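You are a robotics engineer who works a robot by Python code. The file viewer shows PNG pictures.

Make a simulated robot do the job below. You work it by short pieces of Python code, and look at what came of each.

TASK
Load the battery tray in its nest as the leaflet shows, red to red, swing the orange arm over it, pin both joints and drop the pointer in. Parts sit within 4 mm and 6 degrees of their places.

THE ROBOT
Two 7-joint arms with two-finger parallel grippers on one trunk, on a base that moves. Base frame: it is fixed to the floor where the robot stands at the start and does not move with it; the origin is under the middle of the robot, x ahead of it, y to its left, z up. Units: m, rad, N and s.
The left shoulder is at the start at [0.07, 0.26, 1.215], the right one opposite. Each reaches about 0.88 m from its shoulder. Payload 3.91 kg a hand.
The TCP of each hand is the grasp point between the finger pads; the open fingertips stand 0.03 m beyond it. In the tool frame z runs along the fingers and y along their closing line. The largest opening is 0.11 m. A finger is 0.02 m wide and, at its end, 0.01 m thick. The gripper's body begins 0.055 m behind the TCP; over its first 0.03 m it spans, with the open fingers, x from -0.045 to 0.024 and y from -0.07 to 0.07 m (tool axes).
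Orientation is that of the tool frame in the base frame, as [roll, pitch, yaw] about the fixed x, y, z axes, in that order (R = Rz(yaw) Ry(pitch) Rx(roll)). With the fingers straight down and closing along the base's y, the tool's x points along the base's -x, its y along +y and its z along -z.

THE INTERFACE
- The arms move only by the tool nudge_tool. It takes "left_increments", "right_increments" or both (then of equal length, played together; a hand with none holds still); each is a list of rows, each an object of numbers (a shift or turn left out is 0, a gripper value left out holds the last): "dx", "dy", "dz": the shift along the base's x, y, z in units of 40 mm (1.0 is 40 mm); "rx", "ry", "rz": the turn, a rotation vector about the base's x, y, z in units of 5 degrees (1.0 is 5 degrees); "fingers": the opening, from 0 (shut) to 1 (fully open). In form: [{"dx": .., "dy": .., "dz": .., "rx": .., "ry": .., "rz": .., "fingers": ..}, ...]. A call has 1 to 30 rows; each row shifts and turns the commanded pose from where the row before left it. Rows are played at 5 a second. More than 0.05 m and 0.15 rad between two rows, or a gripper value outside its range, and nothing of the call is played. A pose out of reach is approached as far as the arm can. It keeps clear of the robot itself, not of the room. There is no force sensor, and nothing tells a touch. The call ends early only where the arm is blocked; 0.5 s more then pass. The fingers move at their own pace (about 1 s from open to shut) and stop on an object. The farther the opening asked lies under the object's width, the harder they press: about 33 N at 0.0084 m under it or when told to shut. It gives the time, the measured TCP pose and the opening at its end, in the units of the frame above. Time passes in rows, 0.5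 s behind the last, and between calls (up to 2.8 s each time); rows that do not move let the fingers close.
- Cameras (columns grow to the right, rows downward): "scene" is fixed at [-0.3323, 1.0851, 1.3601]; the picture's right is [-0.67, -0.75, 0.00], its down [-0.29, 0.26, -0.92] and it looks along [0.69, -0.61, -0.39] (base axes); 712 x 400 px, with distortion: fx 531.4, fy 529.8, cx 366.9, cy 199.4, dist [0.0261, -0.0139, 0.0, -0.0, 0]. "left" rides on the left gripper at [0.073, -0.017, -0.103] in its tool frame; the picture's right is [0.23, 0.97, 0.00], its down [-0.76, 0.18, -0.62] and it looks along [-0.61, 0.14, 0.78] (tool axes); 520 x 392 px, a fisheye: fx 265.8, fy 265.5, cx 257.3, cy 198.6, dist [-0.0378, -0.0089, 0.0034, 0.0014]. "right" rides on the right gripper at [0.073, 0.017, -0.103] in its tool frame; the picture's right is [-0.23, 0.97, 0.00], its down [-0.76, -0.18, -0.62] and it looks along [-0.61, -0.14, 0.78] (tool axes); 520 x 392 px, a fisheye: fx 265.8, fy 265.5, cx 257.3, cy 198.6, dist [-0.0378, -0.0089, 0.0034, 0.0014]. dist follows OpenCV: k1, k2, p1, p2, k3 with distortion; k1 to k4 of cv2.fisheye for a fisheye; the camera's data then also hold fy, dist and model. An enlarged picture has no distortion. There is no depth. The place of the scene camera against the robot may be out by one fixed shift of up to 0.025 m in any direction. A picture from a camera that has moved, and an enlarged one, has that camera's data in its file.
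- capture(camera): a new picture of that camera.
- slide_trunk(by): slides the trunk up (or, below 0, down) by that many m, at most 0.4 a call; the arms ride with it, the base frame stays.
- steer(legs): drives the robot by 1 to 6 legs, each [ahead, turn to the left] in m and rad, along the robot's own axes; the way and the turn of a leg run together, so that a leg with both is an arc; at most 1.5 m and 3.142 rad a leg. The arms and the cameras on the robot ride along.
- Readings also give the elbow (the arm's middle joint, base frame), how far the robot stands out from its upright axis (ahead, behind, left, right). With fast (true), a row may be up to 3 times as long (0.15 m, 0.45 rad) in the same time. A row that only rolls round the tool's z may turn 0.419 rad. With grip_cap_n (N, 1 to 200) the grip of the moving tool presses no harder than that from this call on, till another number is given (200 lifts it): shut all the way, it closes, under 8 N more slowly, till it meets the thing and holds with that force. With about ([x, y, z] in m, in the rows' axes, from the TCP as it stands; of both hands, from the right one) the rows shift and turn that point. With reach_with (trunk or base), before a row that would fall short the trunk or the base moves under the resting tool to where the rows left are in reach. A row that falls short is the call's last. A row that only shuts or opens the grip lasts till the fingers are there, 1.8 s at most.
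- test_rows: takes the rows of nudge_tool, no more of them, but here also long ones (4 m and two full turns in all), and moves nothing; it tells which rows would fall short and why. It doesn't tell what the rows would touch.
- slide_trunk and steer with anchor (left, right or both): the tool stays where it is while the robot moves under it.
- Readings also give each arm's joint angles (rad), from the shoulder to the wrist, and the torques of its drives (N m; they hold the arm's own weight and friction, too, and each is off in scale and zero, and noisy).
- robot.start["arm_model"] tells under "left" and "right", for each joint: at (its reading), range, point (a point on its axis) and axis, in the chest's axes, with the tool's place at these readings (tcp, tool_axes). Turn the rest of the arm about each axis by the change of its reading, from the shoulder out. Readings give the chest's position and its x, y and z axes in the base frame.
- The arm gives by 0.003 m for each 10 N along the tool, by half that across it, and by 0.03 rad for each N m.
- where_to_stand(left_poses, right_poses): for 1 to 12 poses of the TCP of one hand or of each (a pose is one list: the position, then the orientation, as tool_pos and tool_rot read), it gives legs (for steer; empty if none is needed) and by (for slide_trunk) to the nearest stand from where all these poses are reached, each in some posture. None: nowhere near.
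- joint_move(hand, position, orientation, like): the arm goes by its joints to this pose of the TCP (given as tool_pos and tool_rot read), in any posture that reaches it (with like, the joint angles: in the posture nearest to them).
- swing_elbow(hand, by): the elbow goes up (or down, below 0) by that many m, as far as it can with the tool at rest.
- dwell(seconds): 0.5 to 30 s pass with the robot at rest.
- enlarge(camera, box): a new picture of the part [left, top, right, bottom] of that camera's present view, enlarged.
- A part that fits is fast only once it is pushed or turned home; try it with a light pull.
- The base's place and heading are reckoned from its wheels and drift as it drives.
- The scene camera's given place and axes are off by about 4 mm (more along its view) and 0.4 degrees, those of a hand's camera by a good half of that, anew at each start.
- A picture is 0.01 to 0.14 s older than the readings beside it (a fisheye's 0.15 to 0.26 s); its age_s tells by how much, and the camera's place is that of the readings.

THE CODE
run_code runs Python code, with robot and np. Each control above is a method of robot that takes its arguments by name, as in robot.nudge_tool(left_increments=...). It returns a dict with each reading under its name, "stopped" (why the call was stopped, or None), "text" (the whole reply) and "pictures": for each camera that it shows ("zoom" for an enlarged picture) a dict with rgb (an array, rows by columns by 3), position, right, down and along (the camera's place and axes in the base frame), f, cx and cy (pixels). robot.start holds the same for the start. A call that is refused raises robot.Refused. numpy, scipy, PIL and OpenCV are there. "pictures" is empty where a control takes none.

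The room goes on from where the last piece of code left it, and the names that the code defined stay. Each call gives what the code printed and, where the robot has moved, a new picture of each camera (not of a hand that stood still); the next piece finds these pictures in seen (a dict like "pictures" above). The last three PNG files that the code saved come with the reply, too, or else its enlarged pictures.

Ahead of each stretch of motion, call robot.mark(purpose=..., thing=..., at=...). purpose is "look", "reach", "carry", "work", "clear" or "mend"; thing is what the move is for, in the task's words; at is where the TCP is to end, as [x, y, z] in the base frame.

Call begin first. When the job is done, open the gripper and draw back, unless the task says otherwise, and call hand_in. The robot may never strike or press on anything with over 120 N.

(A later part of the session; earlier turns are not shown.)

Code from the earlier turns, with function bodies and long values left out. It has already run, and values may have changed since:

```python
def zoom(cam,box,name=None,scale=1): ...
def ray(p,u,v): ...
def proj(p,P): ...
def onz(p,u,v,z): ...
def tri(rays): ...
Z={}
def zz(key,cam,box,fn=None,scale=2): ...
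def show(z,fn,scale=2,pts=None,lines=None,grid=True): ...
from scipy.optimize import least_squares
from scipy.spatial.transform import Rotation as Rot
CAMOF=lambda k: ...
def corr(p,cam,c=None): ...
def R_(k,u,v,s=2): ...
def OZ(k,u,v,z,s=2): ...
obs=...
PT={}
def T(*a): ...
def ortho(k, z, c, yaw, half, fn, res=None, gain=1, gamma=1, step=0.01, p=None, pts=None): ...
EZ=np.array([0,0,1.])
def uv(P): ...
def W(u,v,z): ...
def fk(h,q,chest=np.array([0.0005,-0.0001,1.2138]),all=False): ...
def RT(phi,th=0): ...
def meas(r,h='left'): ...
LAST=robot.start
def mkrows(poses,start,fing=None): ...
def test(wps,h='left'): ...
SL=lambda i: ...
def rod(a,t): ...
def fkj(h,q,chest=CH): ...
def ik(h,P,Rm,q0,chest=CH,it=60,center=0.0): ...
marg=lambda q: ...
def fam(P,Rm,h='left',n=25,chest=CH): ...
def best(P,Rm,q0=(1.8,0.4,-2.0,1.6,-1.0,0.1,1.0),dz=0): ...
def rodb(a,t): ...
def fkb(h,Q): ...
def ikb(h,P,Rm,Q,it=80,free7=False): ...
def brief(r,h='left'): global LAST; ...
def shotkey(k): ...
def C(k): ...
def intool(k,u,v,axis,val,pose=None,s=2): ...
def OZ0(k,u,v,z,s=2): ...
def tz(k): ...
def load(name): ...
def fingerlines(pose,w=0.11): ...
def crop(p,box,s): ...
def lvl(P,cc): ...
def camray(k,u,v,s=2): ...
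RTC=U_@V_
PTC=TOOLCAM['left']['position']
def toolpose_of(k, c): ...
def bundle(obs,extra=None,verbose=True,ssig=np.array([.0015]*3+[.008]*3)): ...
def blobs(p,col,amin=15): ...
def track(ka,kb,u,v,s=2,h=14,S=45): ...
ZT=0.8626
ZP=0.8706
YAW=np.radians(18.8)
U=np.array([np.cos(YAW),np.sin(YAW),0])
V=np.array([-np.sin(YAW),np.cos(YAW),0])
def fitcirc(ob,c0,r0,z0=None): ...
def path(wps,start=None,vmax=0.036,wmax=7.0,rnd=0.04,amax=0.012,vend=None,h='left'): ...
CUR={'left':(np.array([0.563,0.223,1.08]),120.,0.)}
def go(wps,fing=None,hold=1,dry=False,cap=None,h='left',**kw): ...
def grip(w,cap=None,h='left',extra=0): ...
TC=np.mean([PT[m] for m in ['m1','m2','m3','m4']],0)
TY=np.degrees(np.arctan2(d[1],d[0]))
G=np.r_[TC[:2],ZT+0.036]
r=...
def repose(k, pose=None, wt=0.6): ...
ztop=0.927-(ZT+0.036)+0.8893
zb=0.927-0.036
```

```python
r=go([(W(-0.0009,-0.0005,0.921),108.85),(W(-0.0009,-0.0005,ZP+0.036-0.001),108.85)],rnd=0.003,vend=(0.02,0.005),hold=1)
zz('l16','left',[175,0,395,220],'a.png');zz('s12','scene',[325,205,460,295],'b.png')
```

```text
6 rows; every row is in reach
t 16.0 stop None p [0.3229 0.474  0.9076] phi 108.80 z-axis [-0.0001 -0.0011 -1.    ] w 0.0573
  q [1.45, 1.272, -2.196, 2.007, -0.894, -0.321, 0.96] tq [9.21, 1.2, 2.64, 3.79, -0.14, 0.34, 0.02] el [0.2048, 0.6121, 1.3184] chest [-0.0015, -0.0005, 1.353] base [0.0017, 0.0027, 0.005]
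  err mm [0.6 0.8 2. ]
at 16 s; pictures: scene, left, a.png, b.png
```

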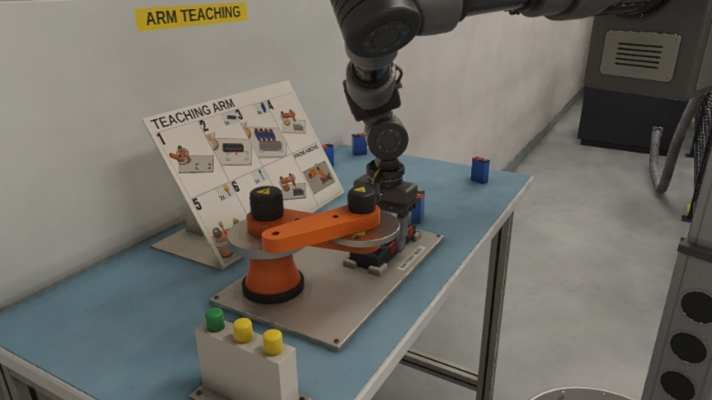

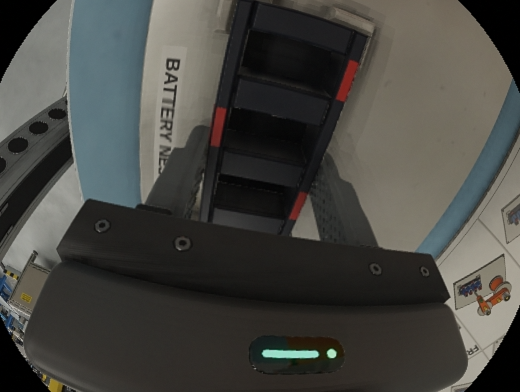

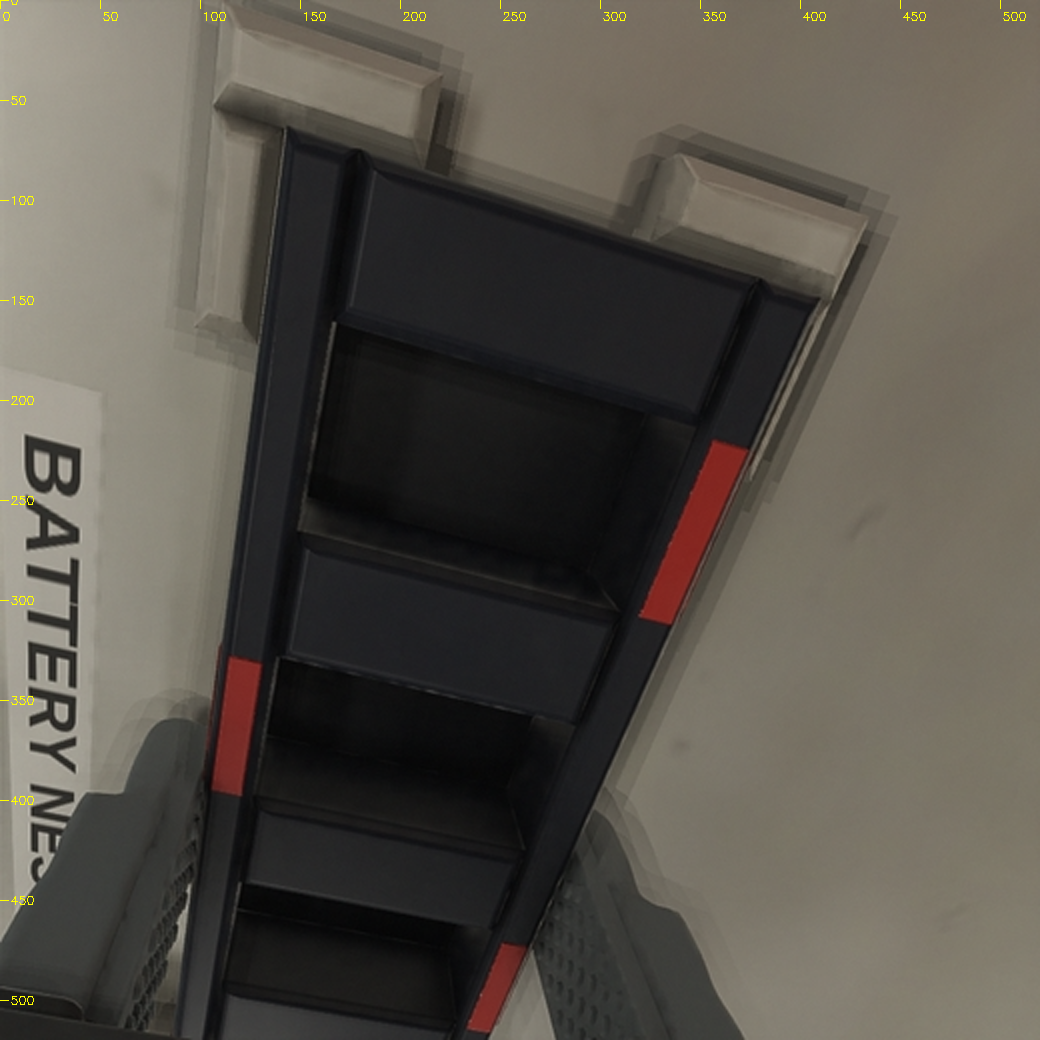

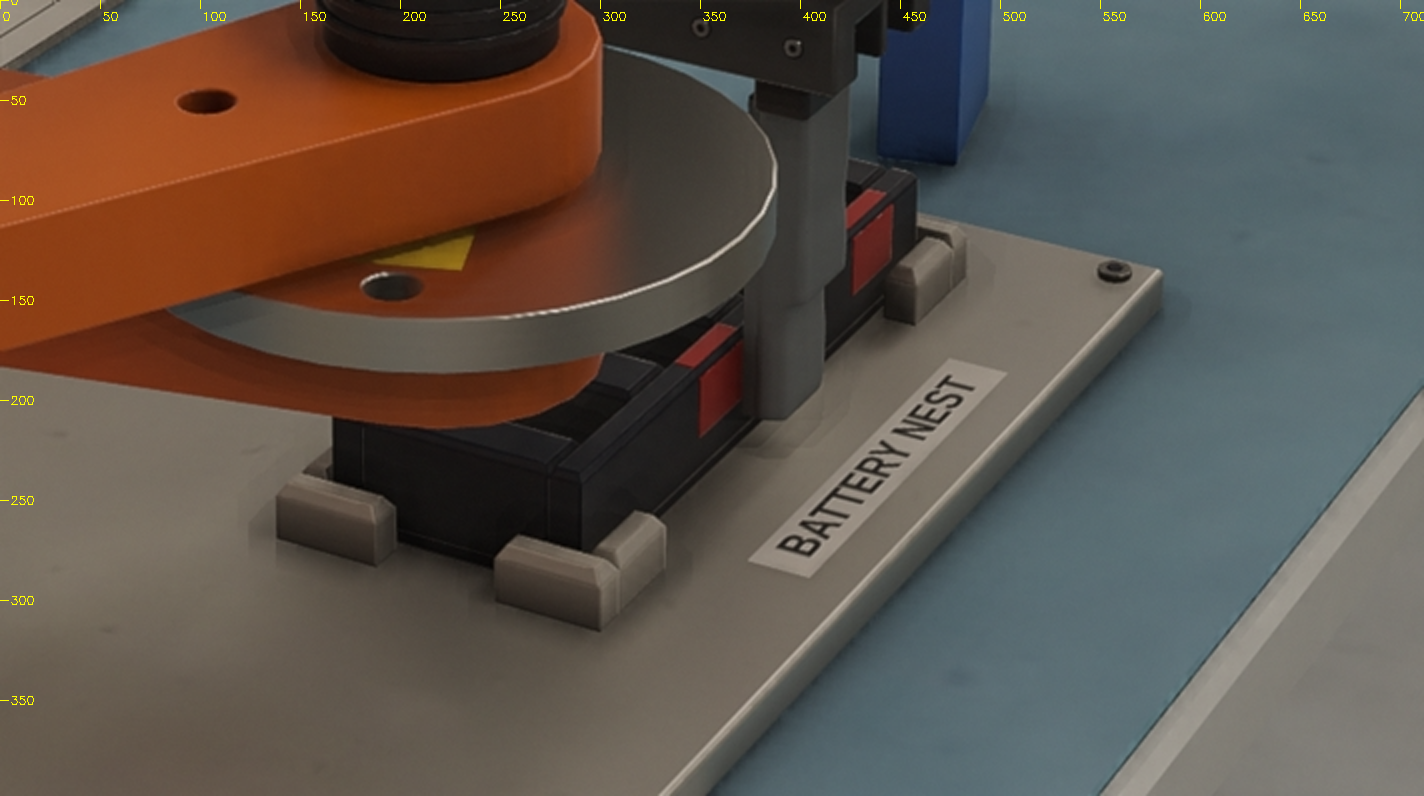

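```python
def batt(n):
    c=(PT[n+'r']+PT[n+'b'])/2;d=PT[n+'r']-PT[n+'b'];return c,np.degrees(np.arctan2(d[1],d[0]))
ZG=0.927
cA,aA=batt('A');print(cA,aA)
robot.mark(purpose='clear',thing='battery tray',at=W(0,0,0.975).tolist())
r=grip(0.072)
GA=np.r_[cA[:2],ZG]
robot.mark(purpose='reach',thing='battery',at=GA.tolist())
r=go([(np.r_[CUR['left'][0][:2],0.98],108.85),(np.r_[cA[:2],0.99],aA-90),(GA,aA-90)],rnd=[0.03,0.025],fing=0.068,hold=1)
zz('l17','left',[175,40,375,240],'a.png');zz('s13','scene',[325,170,460,285],'b.png')
```

```text
[0.3892 0.3101 0.9249] 121.95661680481132
t 16.7 stop None p [0.3232 0.4738 0.9046] phi 108.69 z-axis [-0.0012 -0.0015 -1.    ] w 0.0725
  q [1.443, 1.269, -2.197, 2.004, -0.885, -0.325, 0.958] tq [12.04, 3.77, 3.67, 2.77, -0.26, -0.22, -0.13] el [0.2004, 0.6145, 1.321] chest [-0.0007, 0.0002, 1.353] base [0.0017, 0.0027, 0.005]
  err mm [ 0.9  0.6 -1. ]
19 rows; every row is in reach
t 20.6 stop None p [0.3904 0.3094 0.9262] phi 31.86 z-axis [-0.0019  0.0031 -1.    ] w 0.0684
  q [1.435, 0.799, -2.065, 2.063, -1.08, -0.354, 0.183] tq [17.63, 2.39, 4.6, 3.04, -0.26, -0.18, -0.07] el [0.3489, 0.5108, 1.3046] chest [-0.0006, 0.0001, 1.3556] base [0.0017, 0.0027, 0.005]
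  err mm [ 1.2 -0.7 -0.8]
at 21 s; pictures: scene, left, a.png, b.png
```

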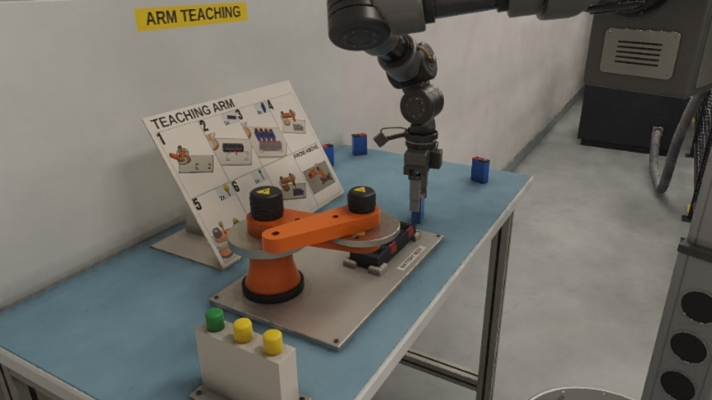

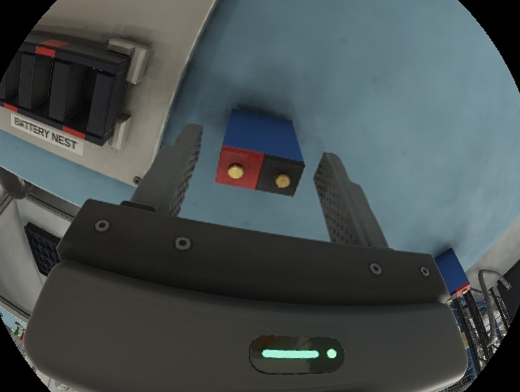

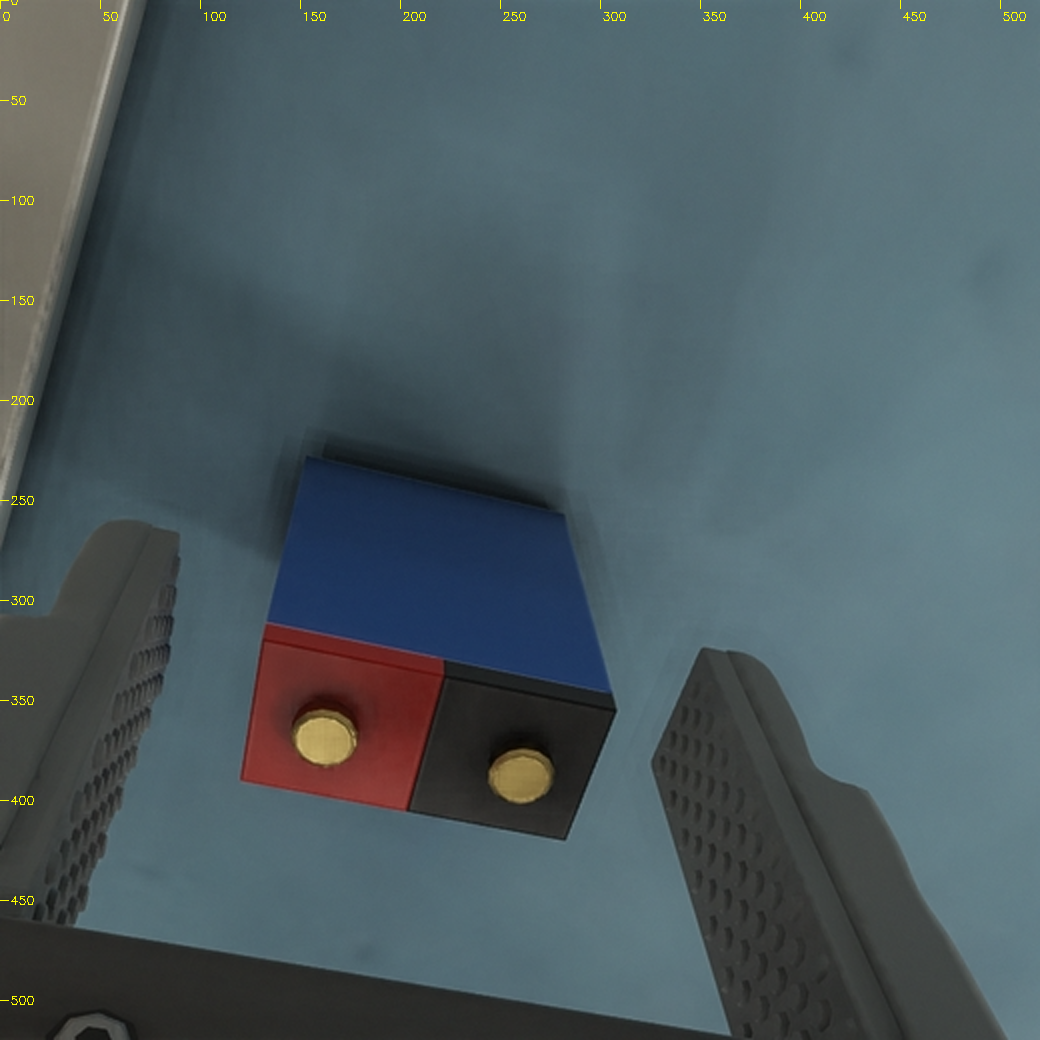

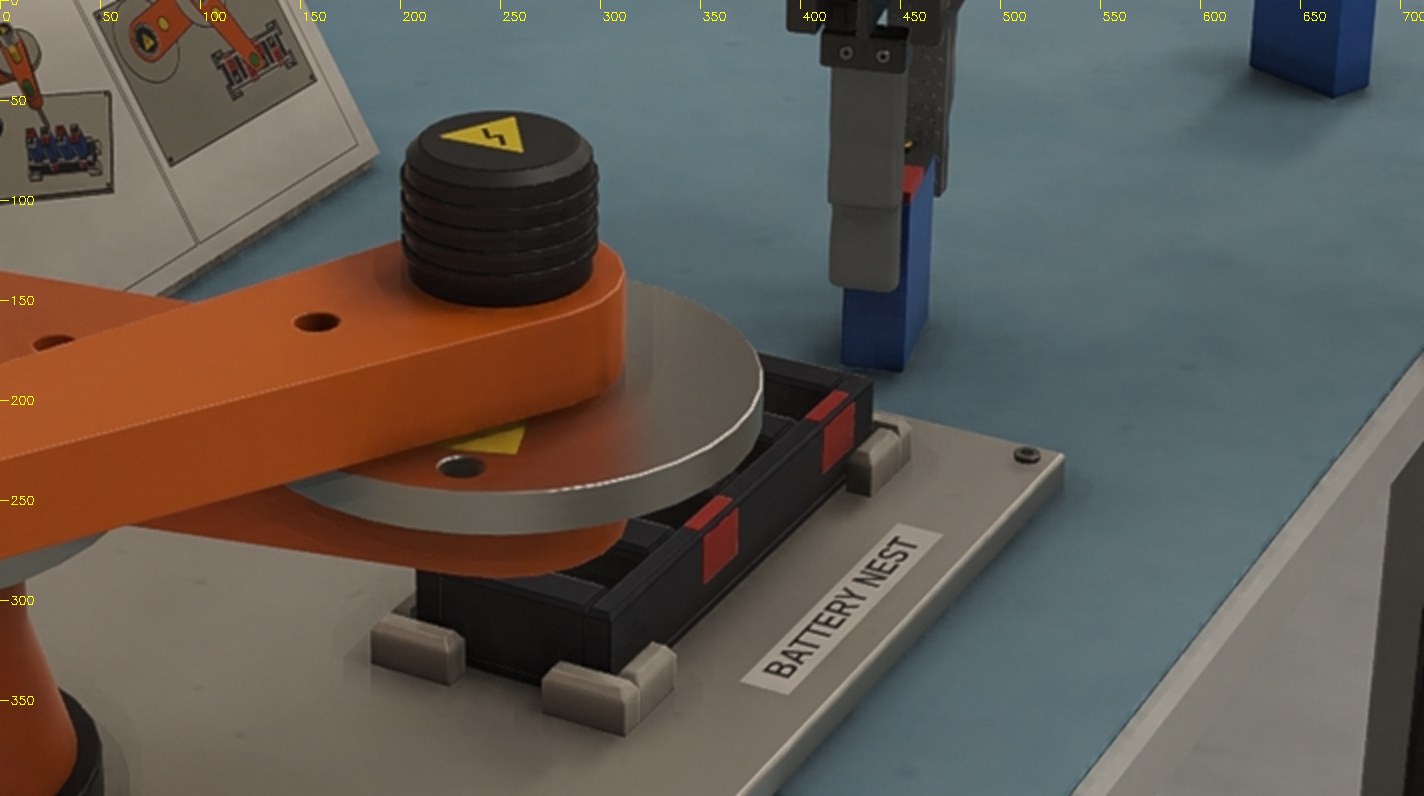

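```python
repose('l17')
obs['Ar']+=[('l17',325,739)];obs['Ab']+=[('l17',521,776)]
obs['LNL']+=[('l15',32,358)];obs['LFL']+=[('l15',125,382)]
def quadc(k,pts):  # projective centre of a quad
    a,b,c,d=[np.r_[p,1.] for p in pts];x=np.cross(np.cross(a,c),np.cross(b,d));return (k,x[0]/x[2],x[1]/x[2])
obs['m1']+=[quadc('l14',[(763,368),(801,378),(721,559),(687,549)])]
obs['m2']+=[quadc('l14',[(264,591),(298,599),(277,736),(246,730)])]
obs['m3']+=[quadc('l14',[(545,887),(572,892),(531,981),(508,977)])]
obs['A1']=[('l17',263,639),('s1',542,394)];obs['A2']=[('l17',616,710),('s1',574,334)];obs['A3']=[('l17',566,840),('s1',649,341)];obs['A4']=[('l17',241,780),('s1',619,399)]
obs['Abot']=[('l17',306,457),('s1',536,609)]
_l=lvl
def lvl2(P,cc):
    r=_l(P,cc)
    for g in (['A1','A2','A3','A4'],['Abot','Bbot1']):
        z=np.array([P[n][2] for n in g]);r+=list((z-z.mean())/0.0002)
    return r
bundle(obs,lvl2,verbose=['Ar','Ab','m1','m2','m3','m4','LNL','LFL','A1','A2','A3','A4','Abot','sNR','sFR','Bb','Br'],ssig=np.array([.0007]*3+[.0018]*3))
def Ctool(k):
    p=dict(Z[k]);p['position']=PTC;p['right'],p['down'],p['along']=RTC.T;return corr(p,'left')
def tray_(k,u,v,s=2): return ray(Ctool(k),(u+.5)/s-.5,(v+.5)/s-.5)
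def tplane(k,u,v,z):
    o,d=tray_(k,u,v);return o+d*(z-o[2])/d[2]
zt=ZG-np.mean([PT[a][2] for a in ['A1','A2','A3','A4']]);zb=ZG-PT['Abot'][2];print(zt,zb)
for a in [(263,639),(616,710),(566,840),(241,780)]:print(tplane('l17',*a,zt))
for a in [(306,457),(565,514)]:print(tplane('l17',*a,zb))
```

```text
cam-implied minus cmd [-0.2 -0.4 -0.6] [ 2.8  3.  -2.4]  reading minus cmd [ 1.2 -0.7 -0.8] [ 3.   1.9 -1.7]
own [0.02 0.14 0.02 0.12] scene [0.45 0.12 0.47 0.12]
sNR [0.2927 0.3526 0.8702] [0.32 0.14 1.04 0.29 0.33 0.71]
sFR [0.5125 0.4282 0.8701] [0.48 0.2  0.43 0.83]
Ab [0.3954 0.3005 0.9239] [0.41 0.55 0.5  0.28 0.16]
Ar [0.3828 0.3205 0.9239] [0.31 0.15 0.49 0.31 0.06]
Bb [0.4318 0.022  0.924 ] [0.08 0.08 0.3  0.13 0.14]
Br [0.4557 0.0201 0.9239] [0.17 0.06 0.09 0.02 0.2 ]
LNL [0.2449 0.501  0.87  ] [0.11 0.1  0.26 0.8  0.08]
LFL [0.2581 0.5056 0.87  ] [0.13 0.61 0.92 0.04]
m4 [0.572  0.1597 0.8883] [0.22 0.25 0.23 0.15 0.16]
m2 [0.5351 0.224  0.8882] [0.11 0.2  0.1  0.07]
m3 [0.5975 0.217  0.8883] [0.14 0.11 0.06 0.07]
m1 [0.5603 0.2814 0.8882] [0.54 0.06 0.04]
A1 [0.3864 0.3331 0.9215] [0.03 0.56]
A2 [0.4083 0.2985 0.9215] [0.01 0.16]
A3 [0.3919 0.2879 0.9215] [0.02 0.2 ]
A4 [0.37   0.3227 0.9215] [0.01 0.25]
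Abot [0.3859 0.3328 0.8611] [0.06 0.95]
{'scene': array([-11. ,   4.7,  -3.7,   1.9,  -2.9,   2.3]), 'left': array([-2.3,  1.9,  1.6,  0.2, -0.5, -1.3]), 'right': array([-2.3,  1. ,  0.8,  0.9, -0.9,  0.1])} cost 54.90982496042555
shot l1 world dp [-0.2  0.5  0.1] dr [ 1.3  0.7 -0.2]
shot l15 world dp [ 0.5  0.4 -0.3] dr [ 0.5 -0.6 -0. ]
shot l17 world dp [ 0.  -0.8  1.2] dr [-0.7  0.1  0.1]
shot l10 world dp [-0.1  0.2 -0.9] dr [-0.7  0.8  1.2]
shot l14 world dp [-0.4 -0.1 -0.1] dr [0.1 0.5 0. ]
shot r1 world dp [ 0.1 -0.3  0.3] dr [ 0.3 -1.2 -0.6]
shot r4 world dp [ 0.   0.  -0.3] dr [-0.4  1.4  0.5]
0.005502933554652811 0.0658503031107538
[ 0.0108 -0.022   0.0055]
[0.011  0.0186 0.0055]
[-0.0083  0.0189  0.0055]
[-0.0084 -0.0218  0.0055]
[ 0.01   -0.0219  0.0659]
[0.0104 0.0194 0.0659]
at 21 s; pictures: none, as the robot has not moved
```

```python
r=grip(0.0,cap=25)
SV={1:0.0555,2:0.0185,3:-0.0185,4:-0.0555}
if 0.036<r['left_grip_width']<0.044:
    robot.mark(purpose='carry',thing='battery',at=W(0,SV[4],0.94).tolist())
    T_=W(-0.0007,SV[4]-0.0007,0.972)
    r=go([(np.r_[GA[:2],0.99],aA-90),(np.r_[T_[:2],0.99],108.85),(T_,108.85)],rnd=[0.03,0.015],hold=2)
    zz('l18','left',[175,40,375,240],'a.png');zz('l19','left',[175,0,395,220]);repose('l18');repose('l19');zz('s14','scene',[365,190,455,260],'b.png')
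    ortho('l19',0.8965,W(0,-0.02,0),YAW,(0.045,0.08),'c.png',gain=1.6,gamma=0.7)
```

```text
t 22.0 stop None p [0.3902 0.3114 0.9263] phi 31.86 z-axis [-0.0014  0.0022 -1.    ] w 0.0416
  q [1.433, 0.801, -2.065, 2.059, -1.079, -0.353, 0.176] tq [17.22, 2.88, 4.95, 3.17, -0.22, -0.22, -0.07] el [0.3463, 0.5115, 1.3058] chest [-0.0007, 0.0002, 1.3556] base [0.0017, 0.0027, 0.005]
  err mm [ 1.   1.3 -0.7]
19 rows; every row is in reach
t 25.9 stop None p [0.3393 0.42   0.9715] phi 108.75 z-axis [-0.0006 -0.0002 -1.    ] w 0.0416
  q [1.555, 1.203, -2.072, 2.197, -1.143, -0.298, 1.258] tq [13.75, 1.61, 5.02, 3.28, -0.42, -0.14, -0.07] el [0.2328, 0.6057, 1.3399] chest [-0.0005, 0.0002, 1.3543] base [0.0017, 0.0027, 0.005]
  err mm [-1.1 -0.6 -0.5]
cam-implied minus cmd [-0.4  0.1 -0.4] [-3.9 -0.  -2.4]  reading minus cmd [-1.1 -0.6 -0.5] [-0.2  0.6 -1.8]
cam-implied minus cmd [-0.4  0.1 -0.4] [-3.9 -0.  -2.4]  reading minus cmd [-1.1 -0.6 -0.5] [-0.2  0.6 -1.8]
at 26 s; pictures: scene, left, a.png, b.png, c.png
```

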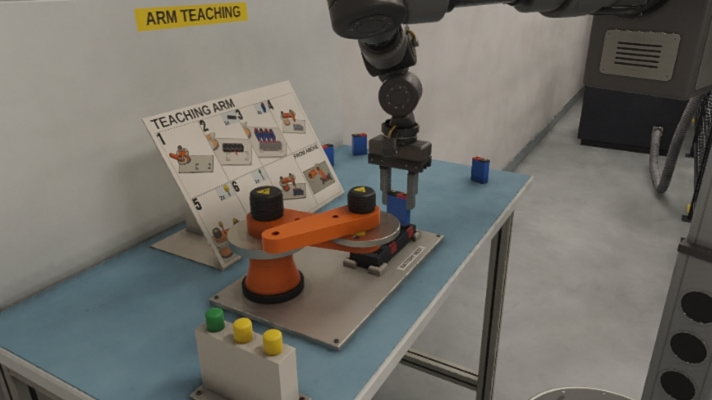

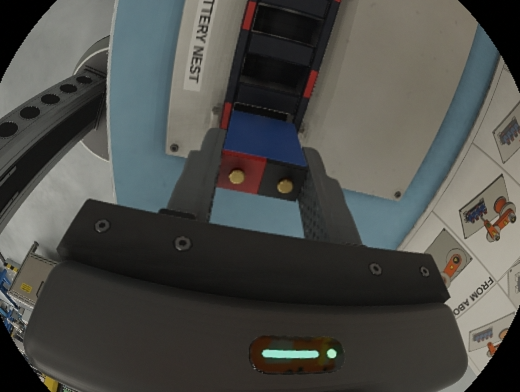

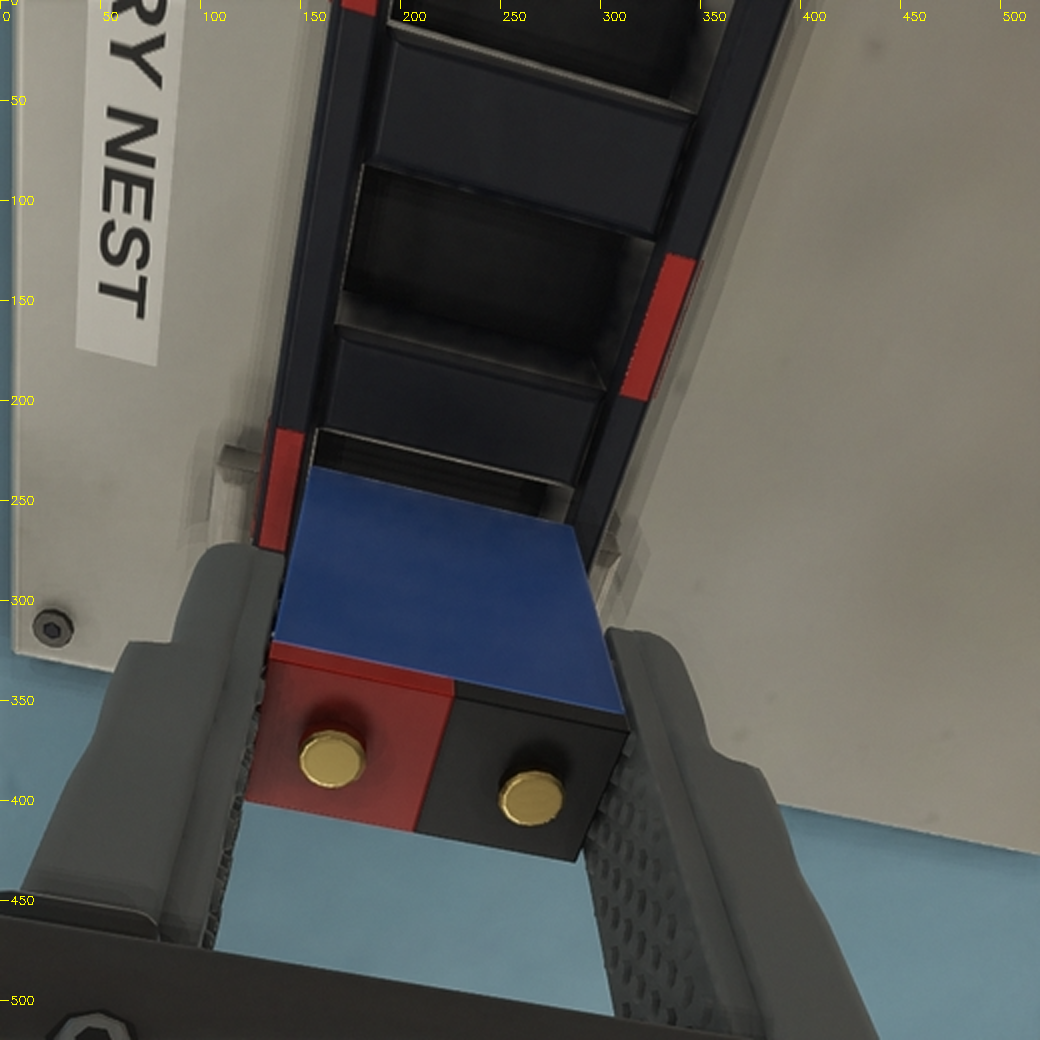

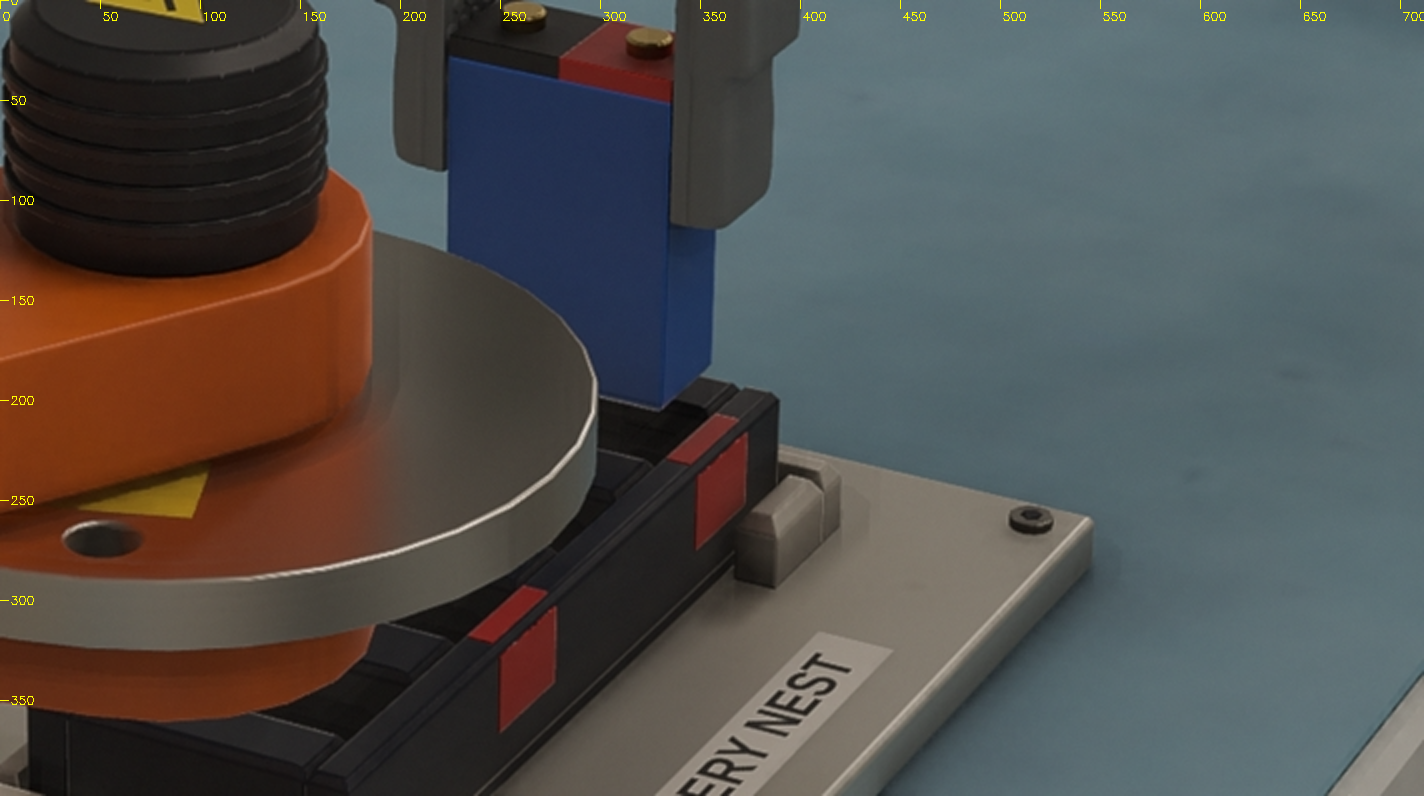

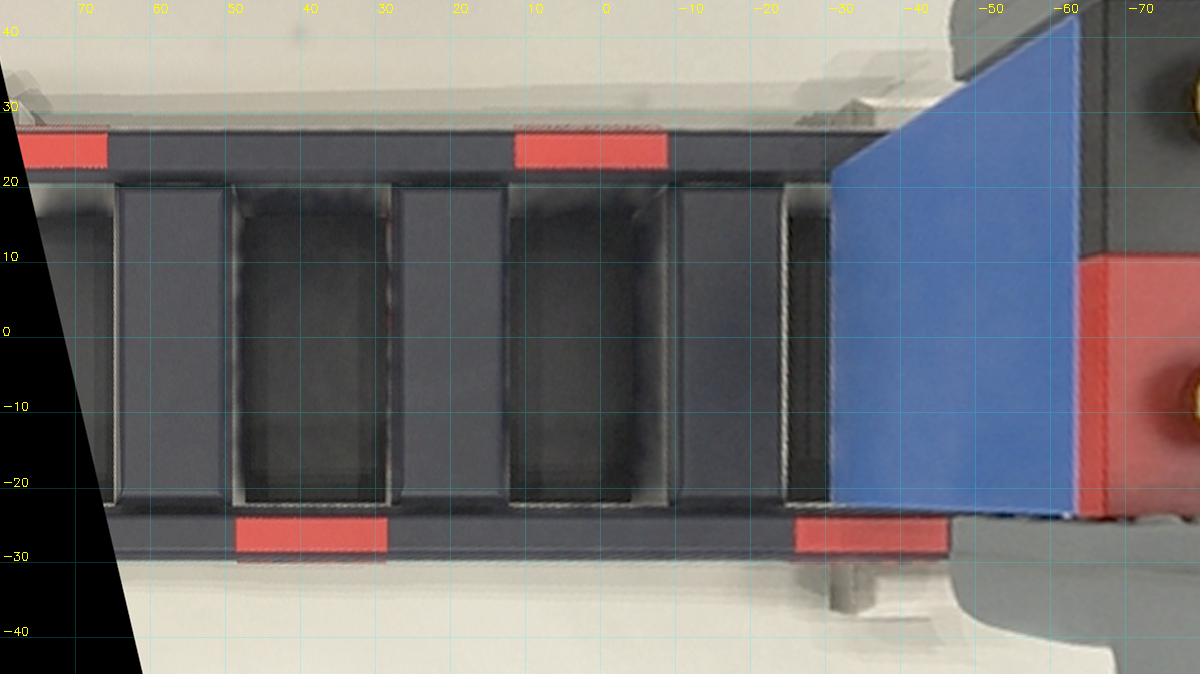

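```python
BD=np.array([0.0197,0.0416,0.0606])
def batt_pnp(k,pts,x0=(0,0,0.0655)):
    # pts: {(sx,sy,top):(u,v)} ; returns bottom centre and turn in the tool frame
    rays={c:tray_(k,*p) for c,p in pts.items()}
    def f(x):
        Rm=Rot.from_rotvec(x[3:]).as_matrix();r=[]
        for c,(o,d) in rays.items():
            q=x[:3]+Rm@np.array([c[0]*BD[0]/2,c[1]*BD[1]/2,-c[2]*BD[2]]);r+=list(np.cross(q-o,d)/0.00015)
        return np.r_[r,x[3:]/0.02]
    s=least_squares(f,np.r_[x0,0,0,0],x_scale=0.001);print('battery bottom in tool',np.round(s.x[:3]*1000,2),'turn deg',np.round(np.degrees(s.x[3:]),2),'rms',np.round(np.sqrt(np.mean(s.fun[:-3]**2))*0.15,2));return s.x
batt_pnp('l17',{(1,-1,1):(263,639),(1,1,1):(616,710),(-1,1,1):(566,840),(-1,-1,1):(241,780),(1,-1,0):(306,457),(1,1,0):(565,514)})
xb=batt_pnp('l18',{(1,-1,1):(269,657),(1,1,1):(629,731),(-1,1,1):(577,862),(-1,-1,1):(246,800),(1,-1,0):(313,466),(1,1,0):(573,526)})
for a in [(313,466),(573,526)]:print(tplane('l18',*a,0.0655))
p,Rt=Z['l18']['tool'];print('battery bottom uv',uv(p+Rt@xb[:3]))
print('corner by two cameras',uv(T(('l18',313,466),('s14',662,409))[0]),T(('l18',313,466),('s14',662,409))[1])
for nm,a,b in [('m4 NL',(276,428),(667,461)),('m4 FL',(305,433),(691,465))]:
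    pass
m4s=(704,439);m4l=quadc('l18',[(276,428),(305,433),(283,552),(258,547)]);print('m4',uv(T(m4l,('s14',*m4s))[0]),T(m4l,('s14',*m4s))[1])
m3l=quadc('l18',[(666,253),(698,260),(646,401),(620,395)])
for z in (0.8965,0.8975): print(z,uv(OZ(*m4l,z)),uv(OZ(*m3l,z)))
```

```text
battery bottom in tool [-0.57 -0.86 68.41] turn deg [-0.34 -0.35 -0.59] rms 0.06
battery bottom in tool [-0.62  0.25 64.73] turn deg [-0.35 -0.23 -0.21] rms 0.04
[ 0.009  -0.0206  0.0655]
[0.009  0.0212 0.0655]
battery bottom uv [-0.0008 -0.0568  0.9071]
corner by two cameras [-0.0216 -0.0473  0.906 ] [0.08 0.08]
m4 [-0.026  -0.056   0.8977] [0.34 0.34]
0.8965 [-0.0263 -0.0567  0.8965] [ 0.0251 -0.0195  0.8965]
0.8975 [-0.0262 -0.0563  0.8975] [ 0.0248 -0.0193  0.8975]
at 26 s; pictures: none, as the robot has not moved
```

```python
def force(r,r0):
    q=np.array(r['left_joint angles']);J=fkj('left',q)[2][:3]
    dt=np.array(r['left_joint torques'])-np.array(r0['left_joint torques'])
    print('  contact force est',np.round(-np.linalg.lstsq(J.T,dt,rcond=None)[0],1))
r0=LAST;P0=CUR['left'][0]+0.0006*V+0.0001*U
r=go([(np.r_[P0[:2],0.967],108.85),(np.r_[P0[:2],0.9385],108.85)],rnd=0.002,vend=(0.03,0.006),hold=2);force(r,r0)
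zz('l20','left',[175,40,375,240],'a.png');repose('l20');zz('s15','scene',[365,190,455,260],'b.png')
```

```text
9 rows; every row is in reach
t 27.9 stop None p [0.3409 0.4221 0.9392] phi 108.75 z-axis [-0.0031  0.0011 -1.    ] w 0.0416
  q [1.463, 1.176, -2.08, 2.124, -1.056, -0.34, 1.196] tq [12.31, 2.52, 3.83, 2.32, 0.01, -0.31, -0.03] el [0.2394, 0.5989, 1.3215] chest [-0.0009, -0.0002, 1.3543] base [0.0017, 0.0027, 0.005]
  err mm [0.6 0.9 0.7]
  contact force est [-0.3 -1.7  5.6]
cam-implied minus cmd [-0.6  0.4 -0.1] [-1.8  0.5 -0.5]  reading minus cmd [0.6 0.9 0.7] [ 1.1  3.1 -1.8]
at 28 s; pictures: scene, left, a.png, b.png
```

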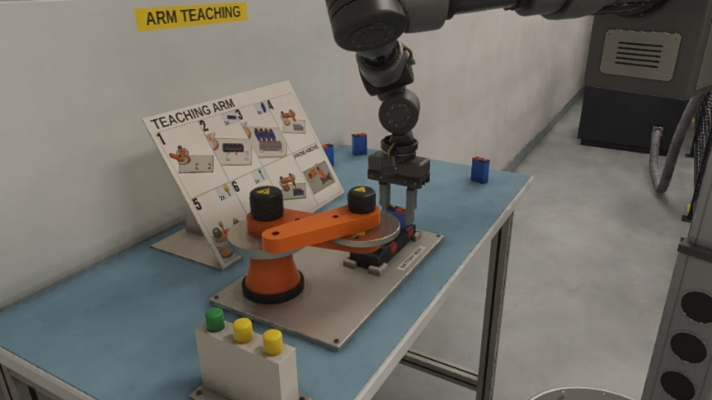

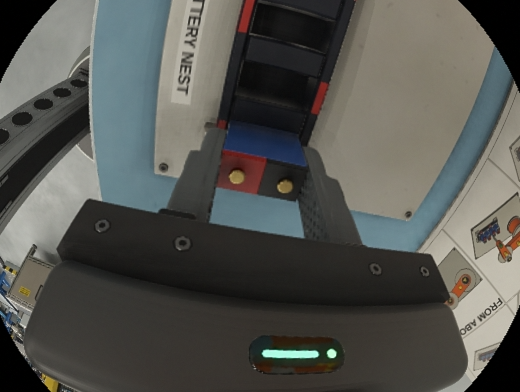

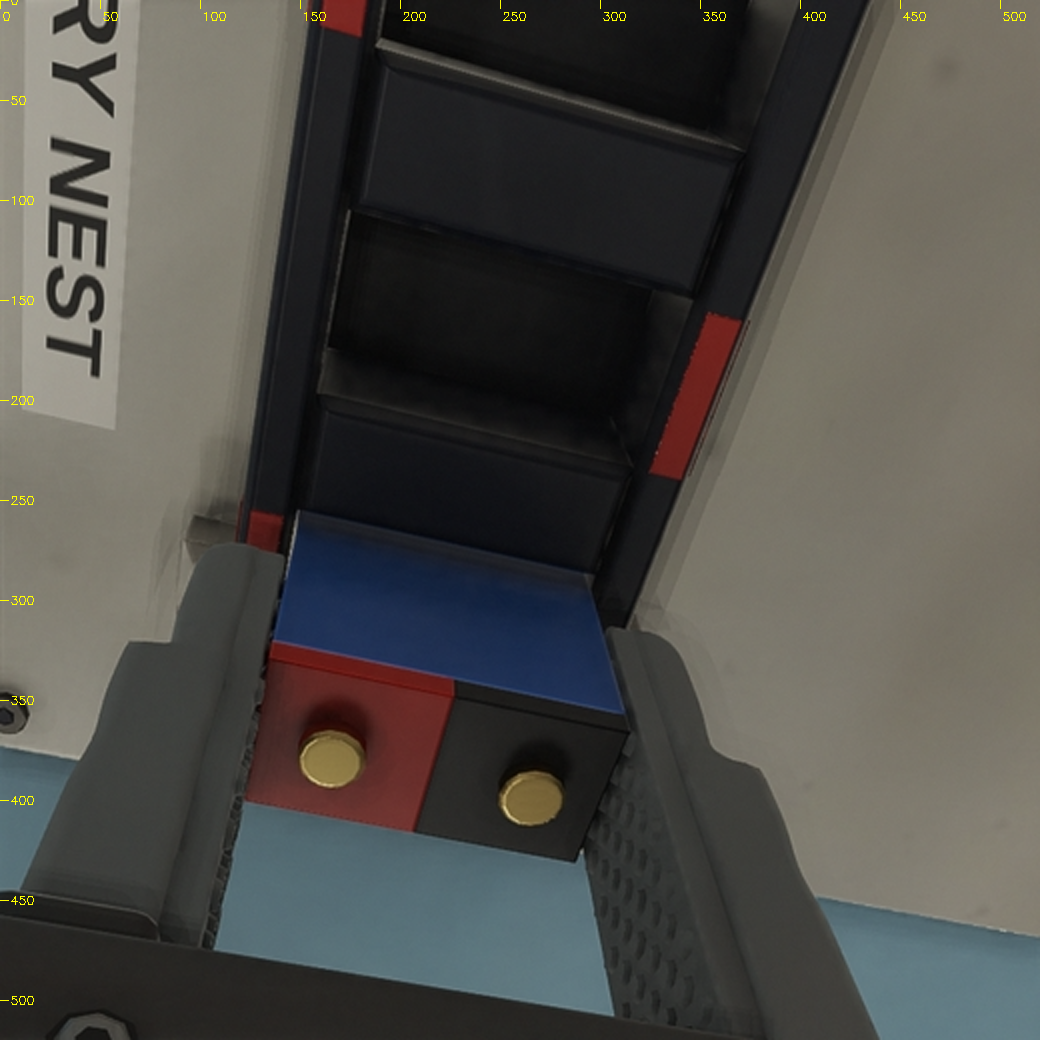

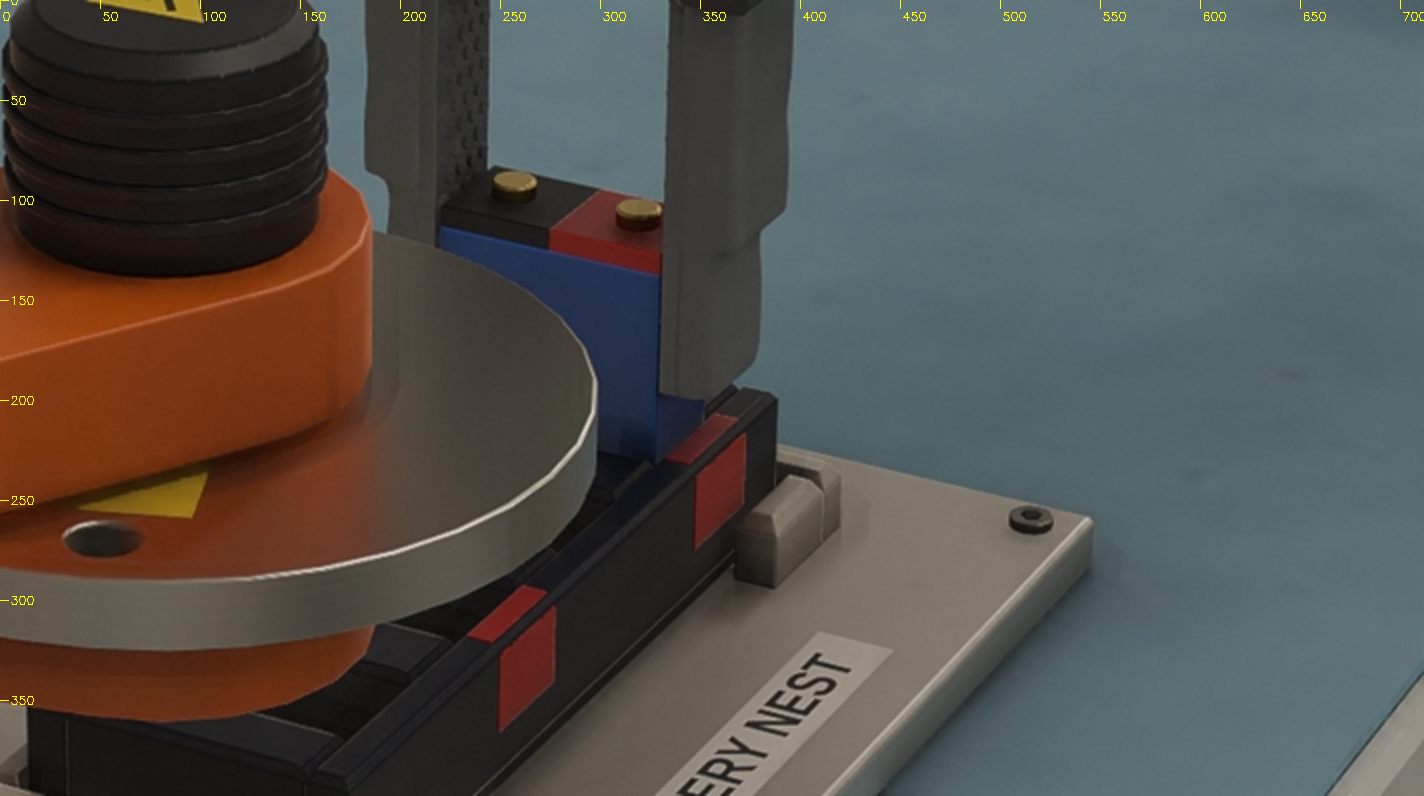

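```python
robot.mark(purpose='work',thing='battery',at=[P0[0],P0[1],0.939])
r=go([(np.r_[P0[:2],0.935],108.85)],hold=2);force(r,r0)
zz('l21','left',[175,40,375,240]);zz('s16','scene',[365,190,455,260],'b.png')
print(track('s15','s16',514,186,2,14,12),track('s15','s16',639,212,2,14,12),track('s15','s16',720,380,2,14,12),track('s15','s16',720,480,2,14,12))
print(track('l20','l21',332,760),track('l20','l21',696,396))
print(np.linalg.norm(np.diff(proj(C('s16'),[P0,P0+EZ*0.001]),axis=0))*2,'px per mm')
```

```text
4 rows; every row is in reach
t 28.7 stop None p [0.3409 0.4219 0.9391] phi 108.75 z-axis [-0.0007  0.004  -1.    ] w 0.0416
  q [1.461, 1.173, -2.079, 2.122, -1.058, -0.342, 1.197] tq [10.22, 1.37, 2.99, 2.72, 0.64, -0.1, -0.05] el [0.2399, 0.5971, 1.3207] chest [-0.0001, 0.0001, 1.3554] base [0.0017, 0.0027, 0.005]
  err mm [0.6 0.7 4.1]
  contact force est [-0.4  1.5 13.2]
(('s16', np.float32(514.4), np.float32(186.1)), 1.0) (('s16', np.float32(639.5), np.float32(212.3)), 1.0) (('s16', np.float32(720.2), np.float32(380.3)), 1.0) (('s16', np.float32(720.0), np.float32(480.0)), 0.99)
(('l21', np.float32(332.1), np.float32(760.0)), 1.0) (('l21', np.float32(695.9), np.float32(395.7)), 0.99)
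5.452012858511755 px per mm
at 29 s; pictures: scene, b.png
```

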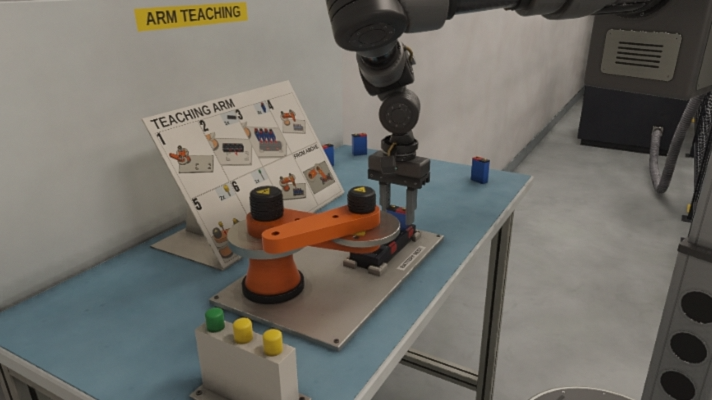

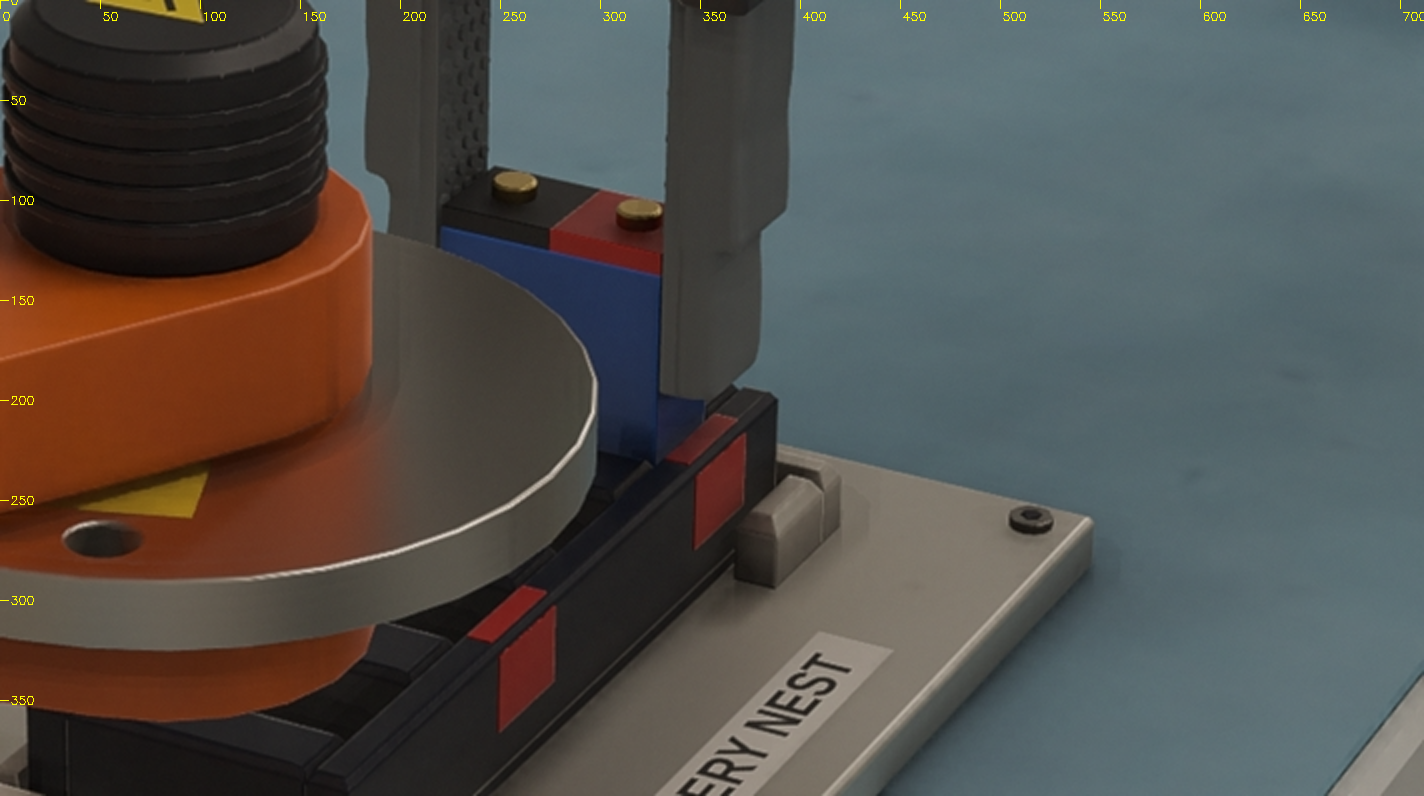

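```python
def release(w,dz):
    p,a,b=CUR['left'];r=robot.nudge_tool(left_increments=[{'dz':dz/0.04,'fingers':w/0.11},{'dz':0}]);CUR['left']=(p+EZ*dz,a,b);brief(r)
robot.mark(purpose='clear',thing='battery',at=[P0[0],P0[1],0.985])
release(0.062,0.004)
cB,aB=batt('B');print(cB,aB);GB=np.r_[cB[:2],ZG]
robot.mark(purpose='reach',thing='battery',at=GB.tolist())
r=go([(np.r_[P0[:2],1.0],108.85),(np.r_[cB[:2],1.0],aB+90),(GB,aB+90)],rnd=[0.03,0.035],fing=0.068,hold=3)
zz('l22','left',[175,40,375,240],'a.png');repose('l22');zz('s17','scene',[365,190,455,260],'b.png')
```

```text
t 29.6 stop None p [0.3415 0.4217 0.9382] phi 108.75 z-axis [-0.0007  0.004  -1.    ] w 0.0618
  q [1.494, 1.168, -2.124, 2.128, -1.04, -0.342, 1.204] tq [12.84, 2.11, 4.4, 3.1, -0.22, -0.2, -0.12] el [0.2439, 0.5952, 1.3216] chest [-0.0014, -0.0, 1.3515] base [0.0017, 0.0027, 0.005]
[0.4437 0.021  0.9239] -4.688850231541982
22 rows; every row is in reach
t 34.1 stop None p [0.4445 0.0203 0.9253] phi 85.49 z-axis [-0.0004  0.003  -1.    ] w 0.0678
  q [1.433, 0.002, -1.986, 1.599, -1.161, -0.15, 1.517] tq [22.31, 0.24, 5.76, 2.15, -0.35, -0.18, -0.07] el [0.4445, 0.2312, 1.2906] chest [0.0015, -0.0009, 1.353] base [0.0017, 0.0027, 0.005]
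  err mm [ 0.8 -0.7 -1.7]
cam-implied minus cmd [-0.3 -2.4 -0.7] [ 0.3 -0.8  4. ]  reading minus cmd [ 0.8 -0.7 -1.7] [3.  0.4 3. ]
at 34 s; pictures: scene, left, a.png, b.png
```

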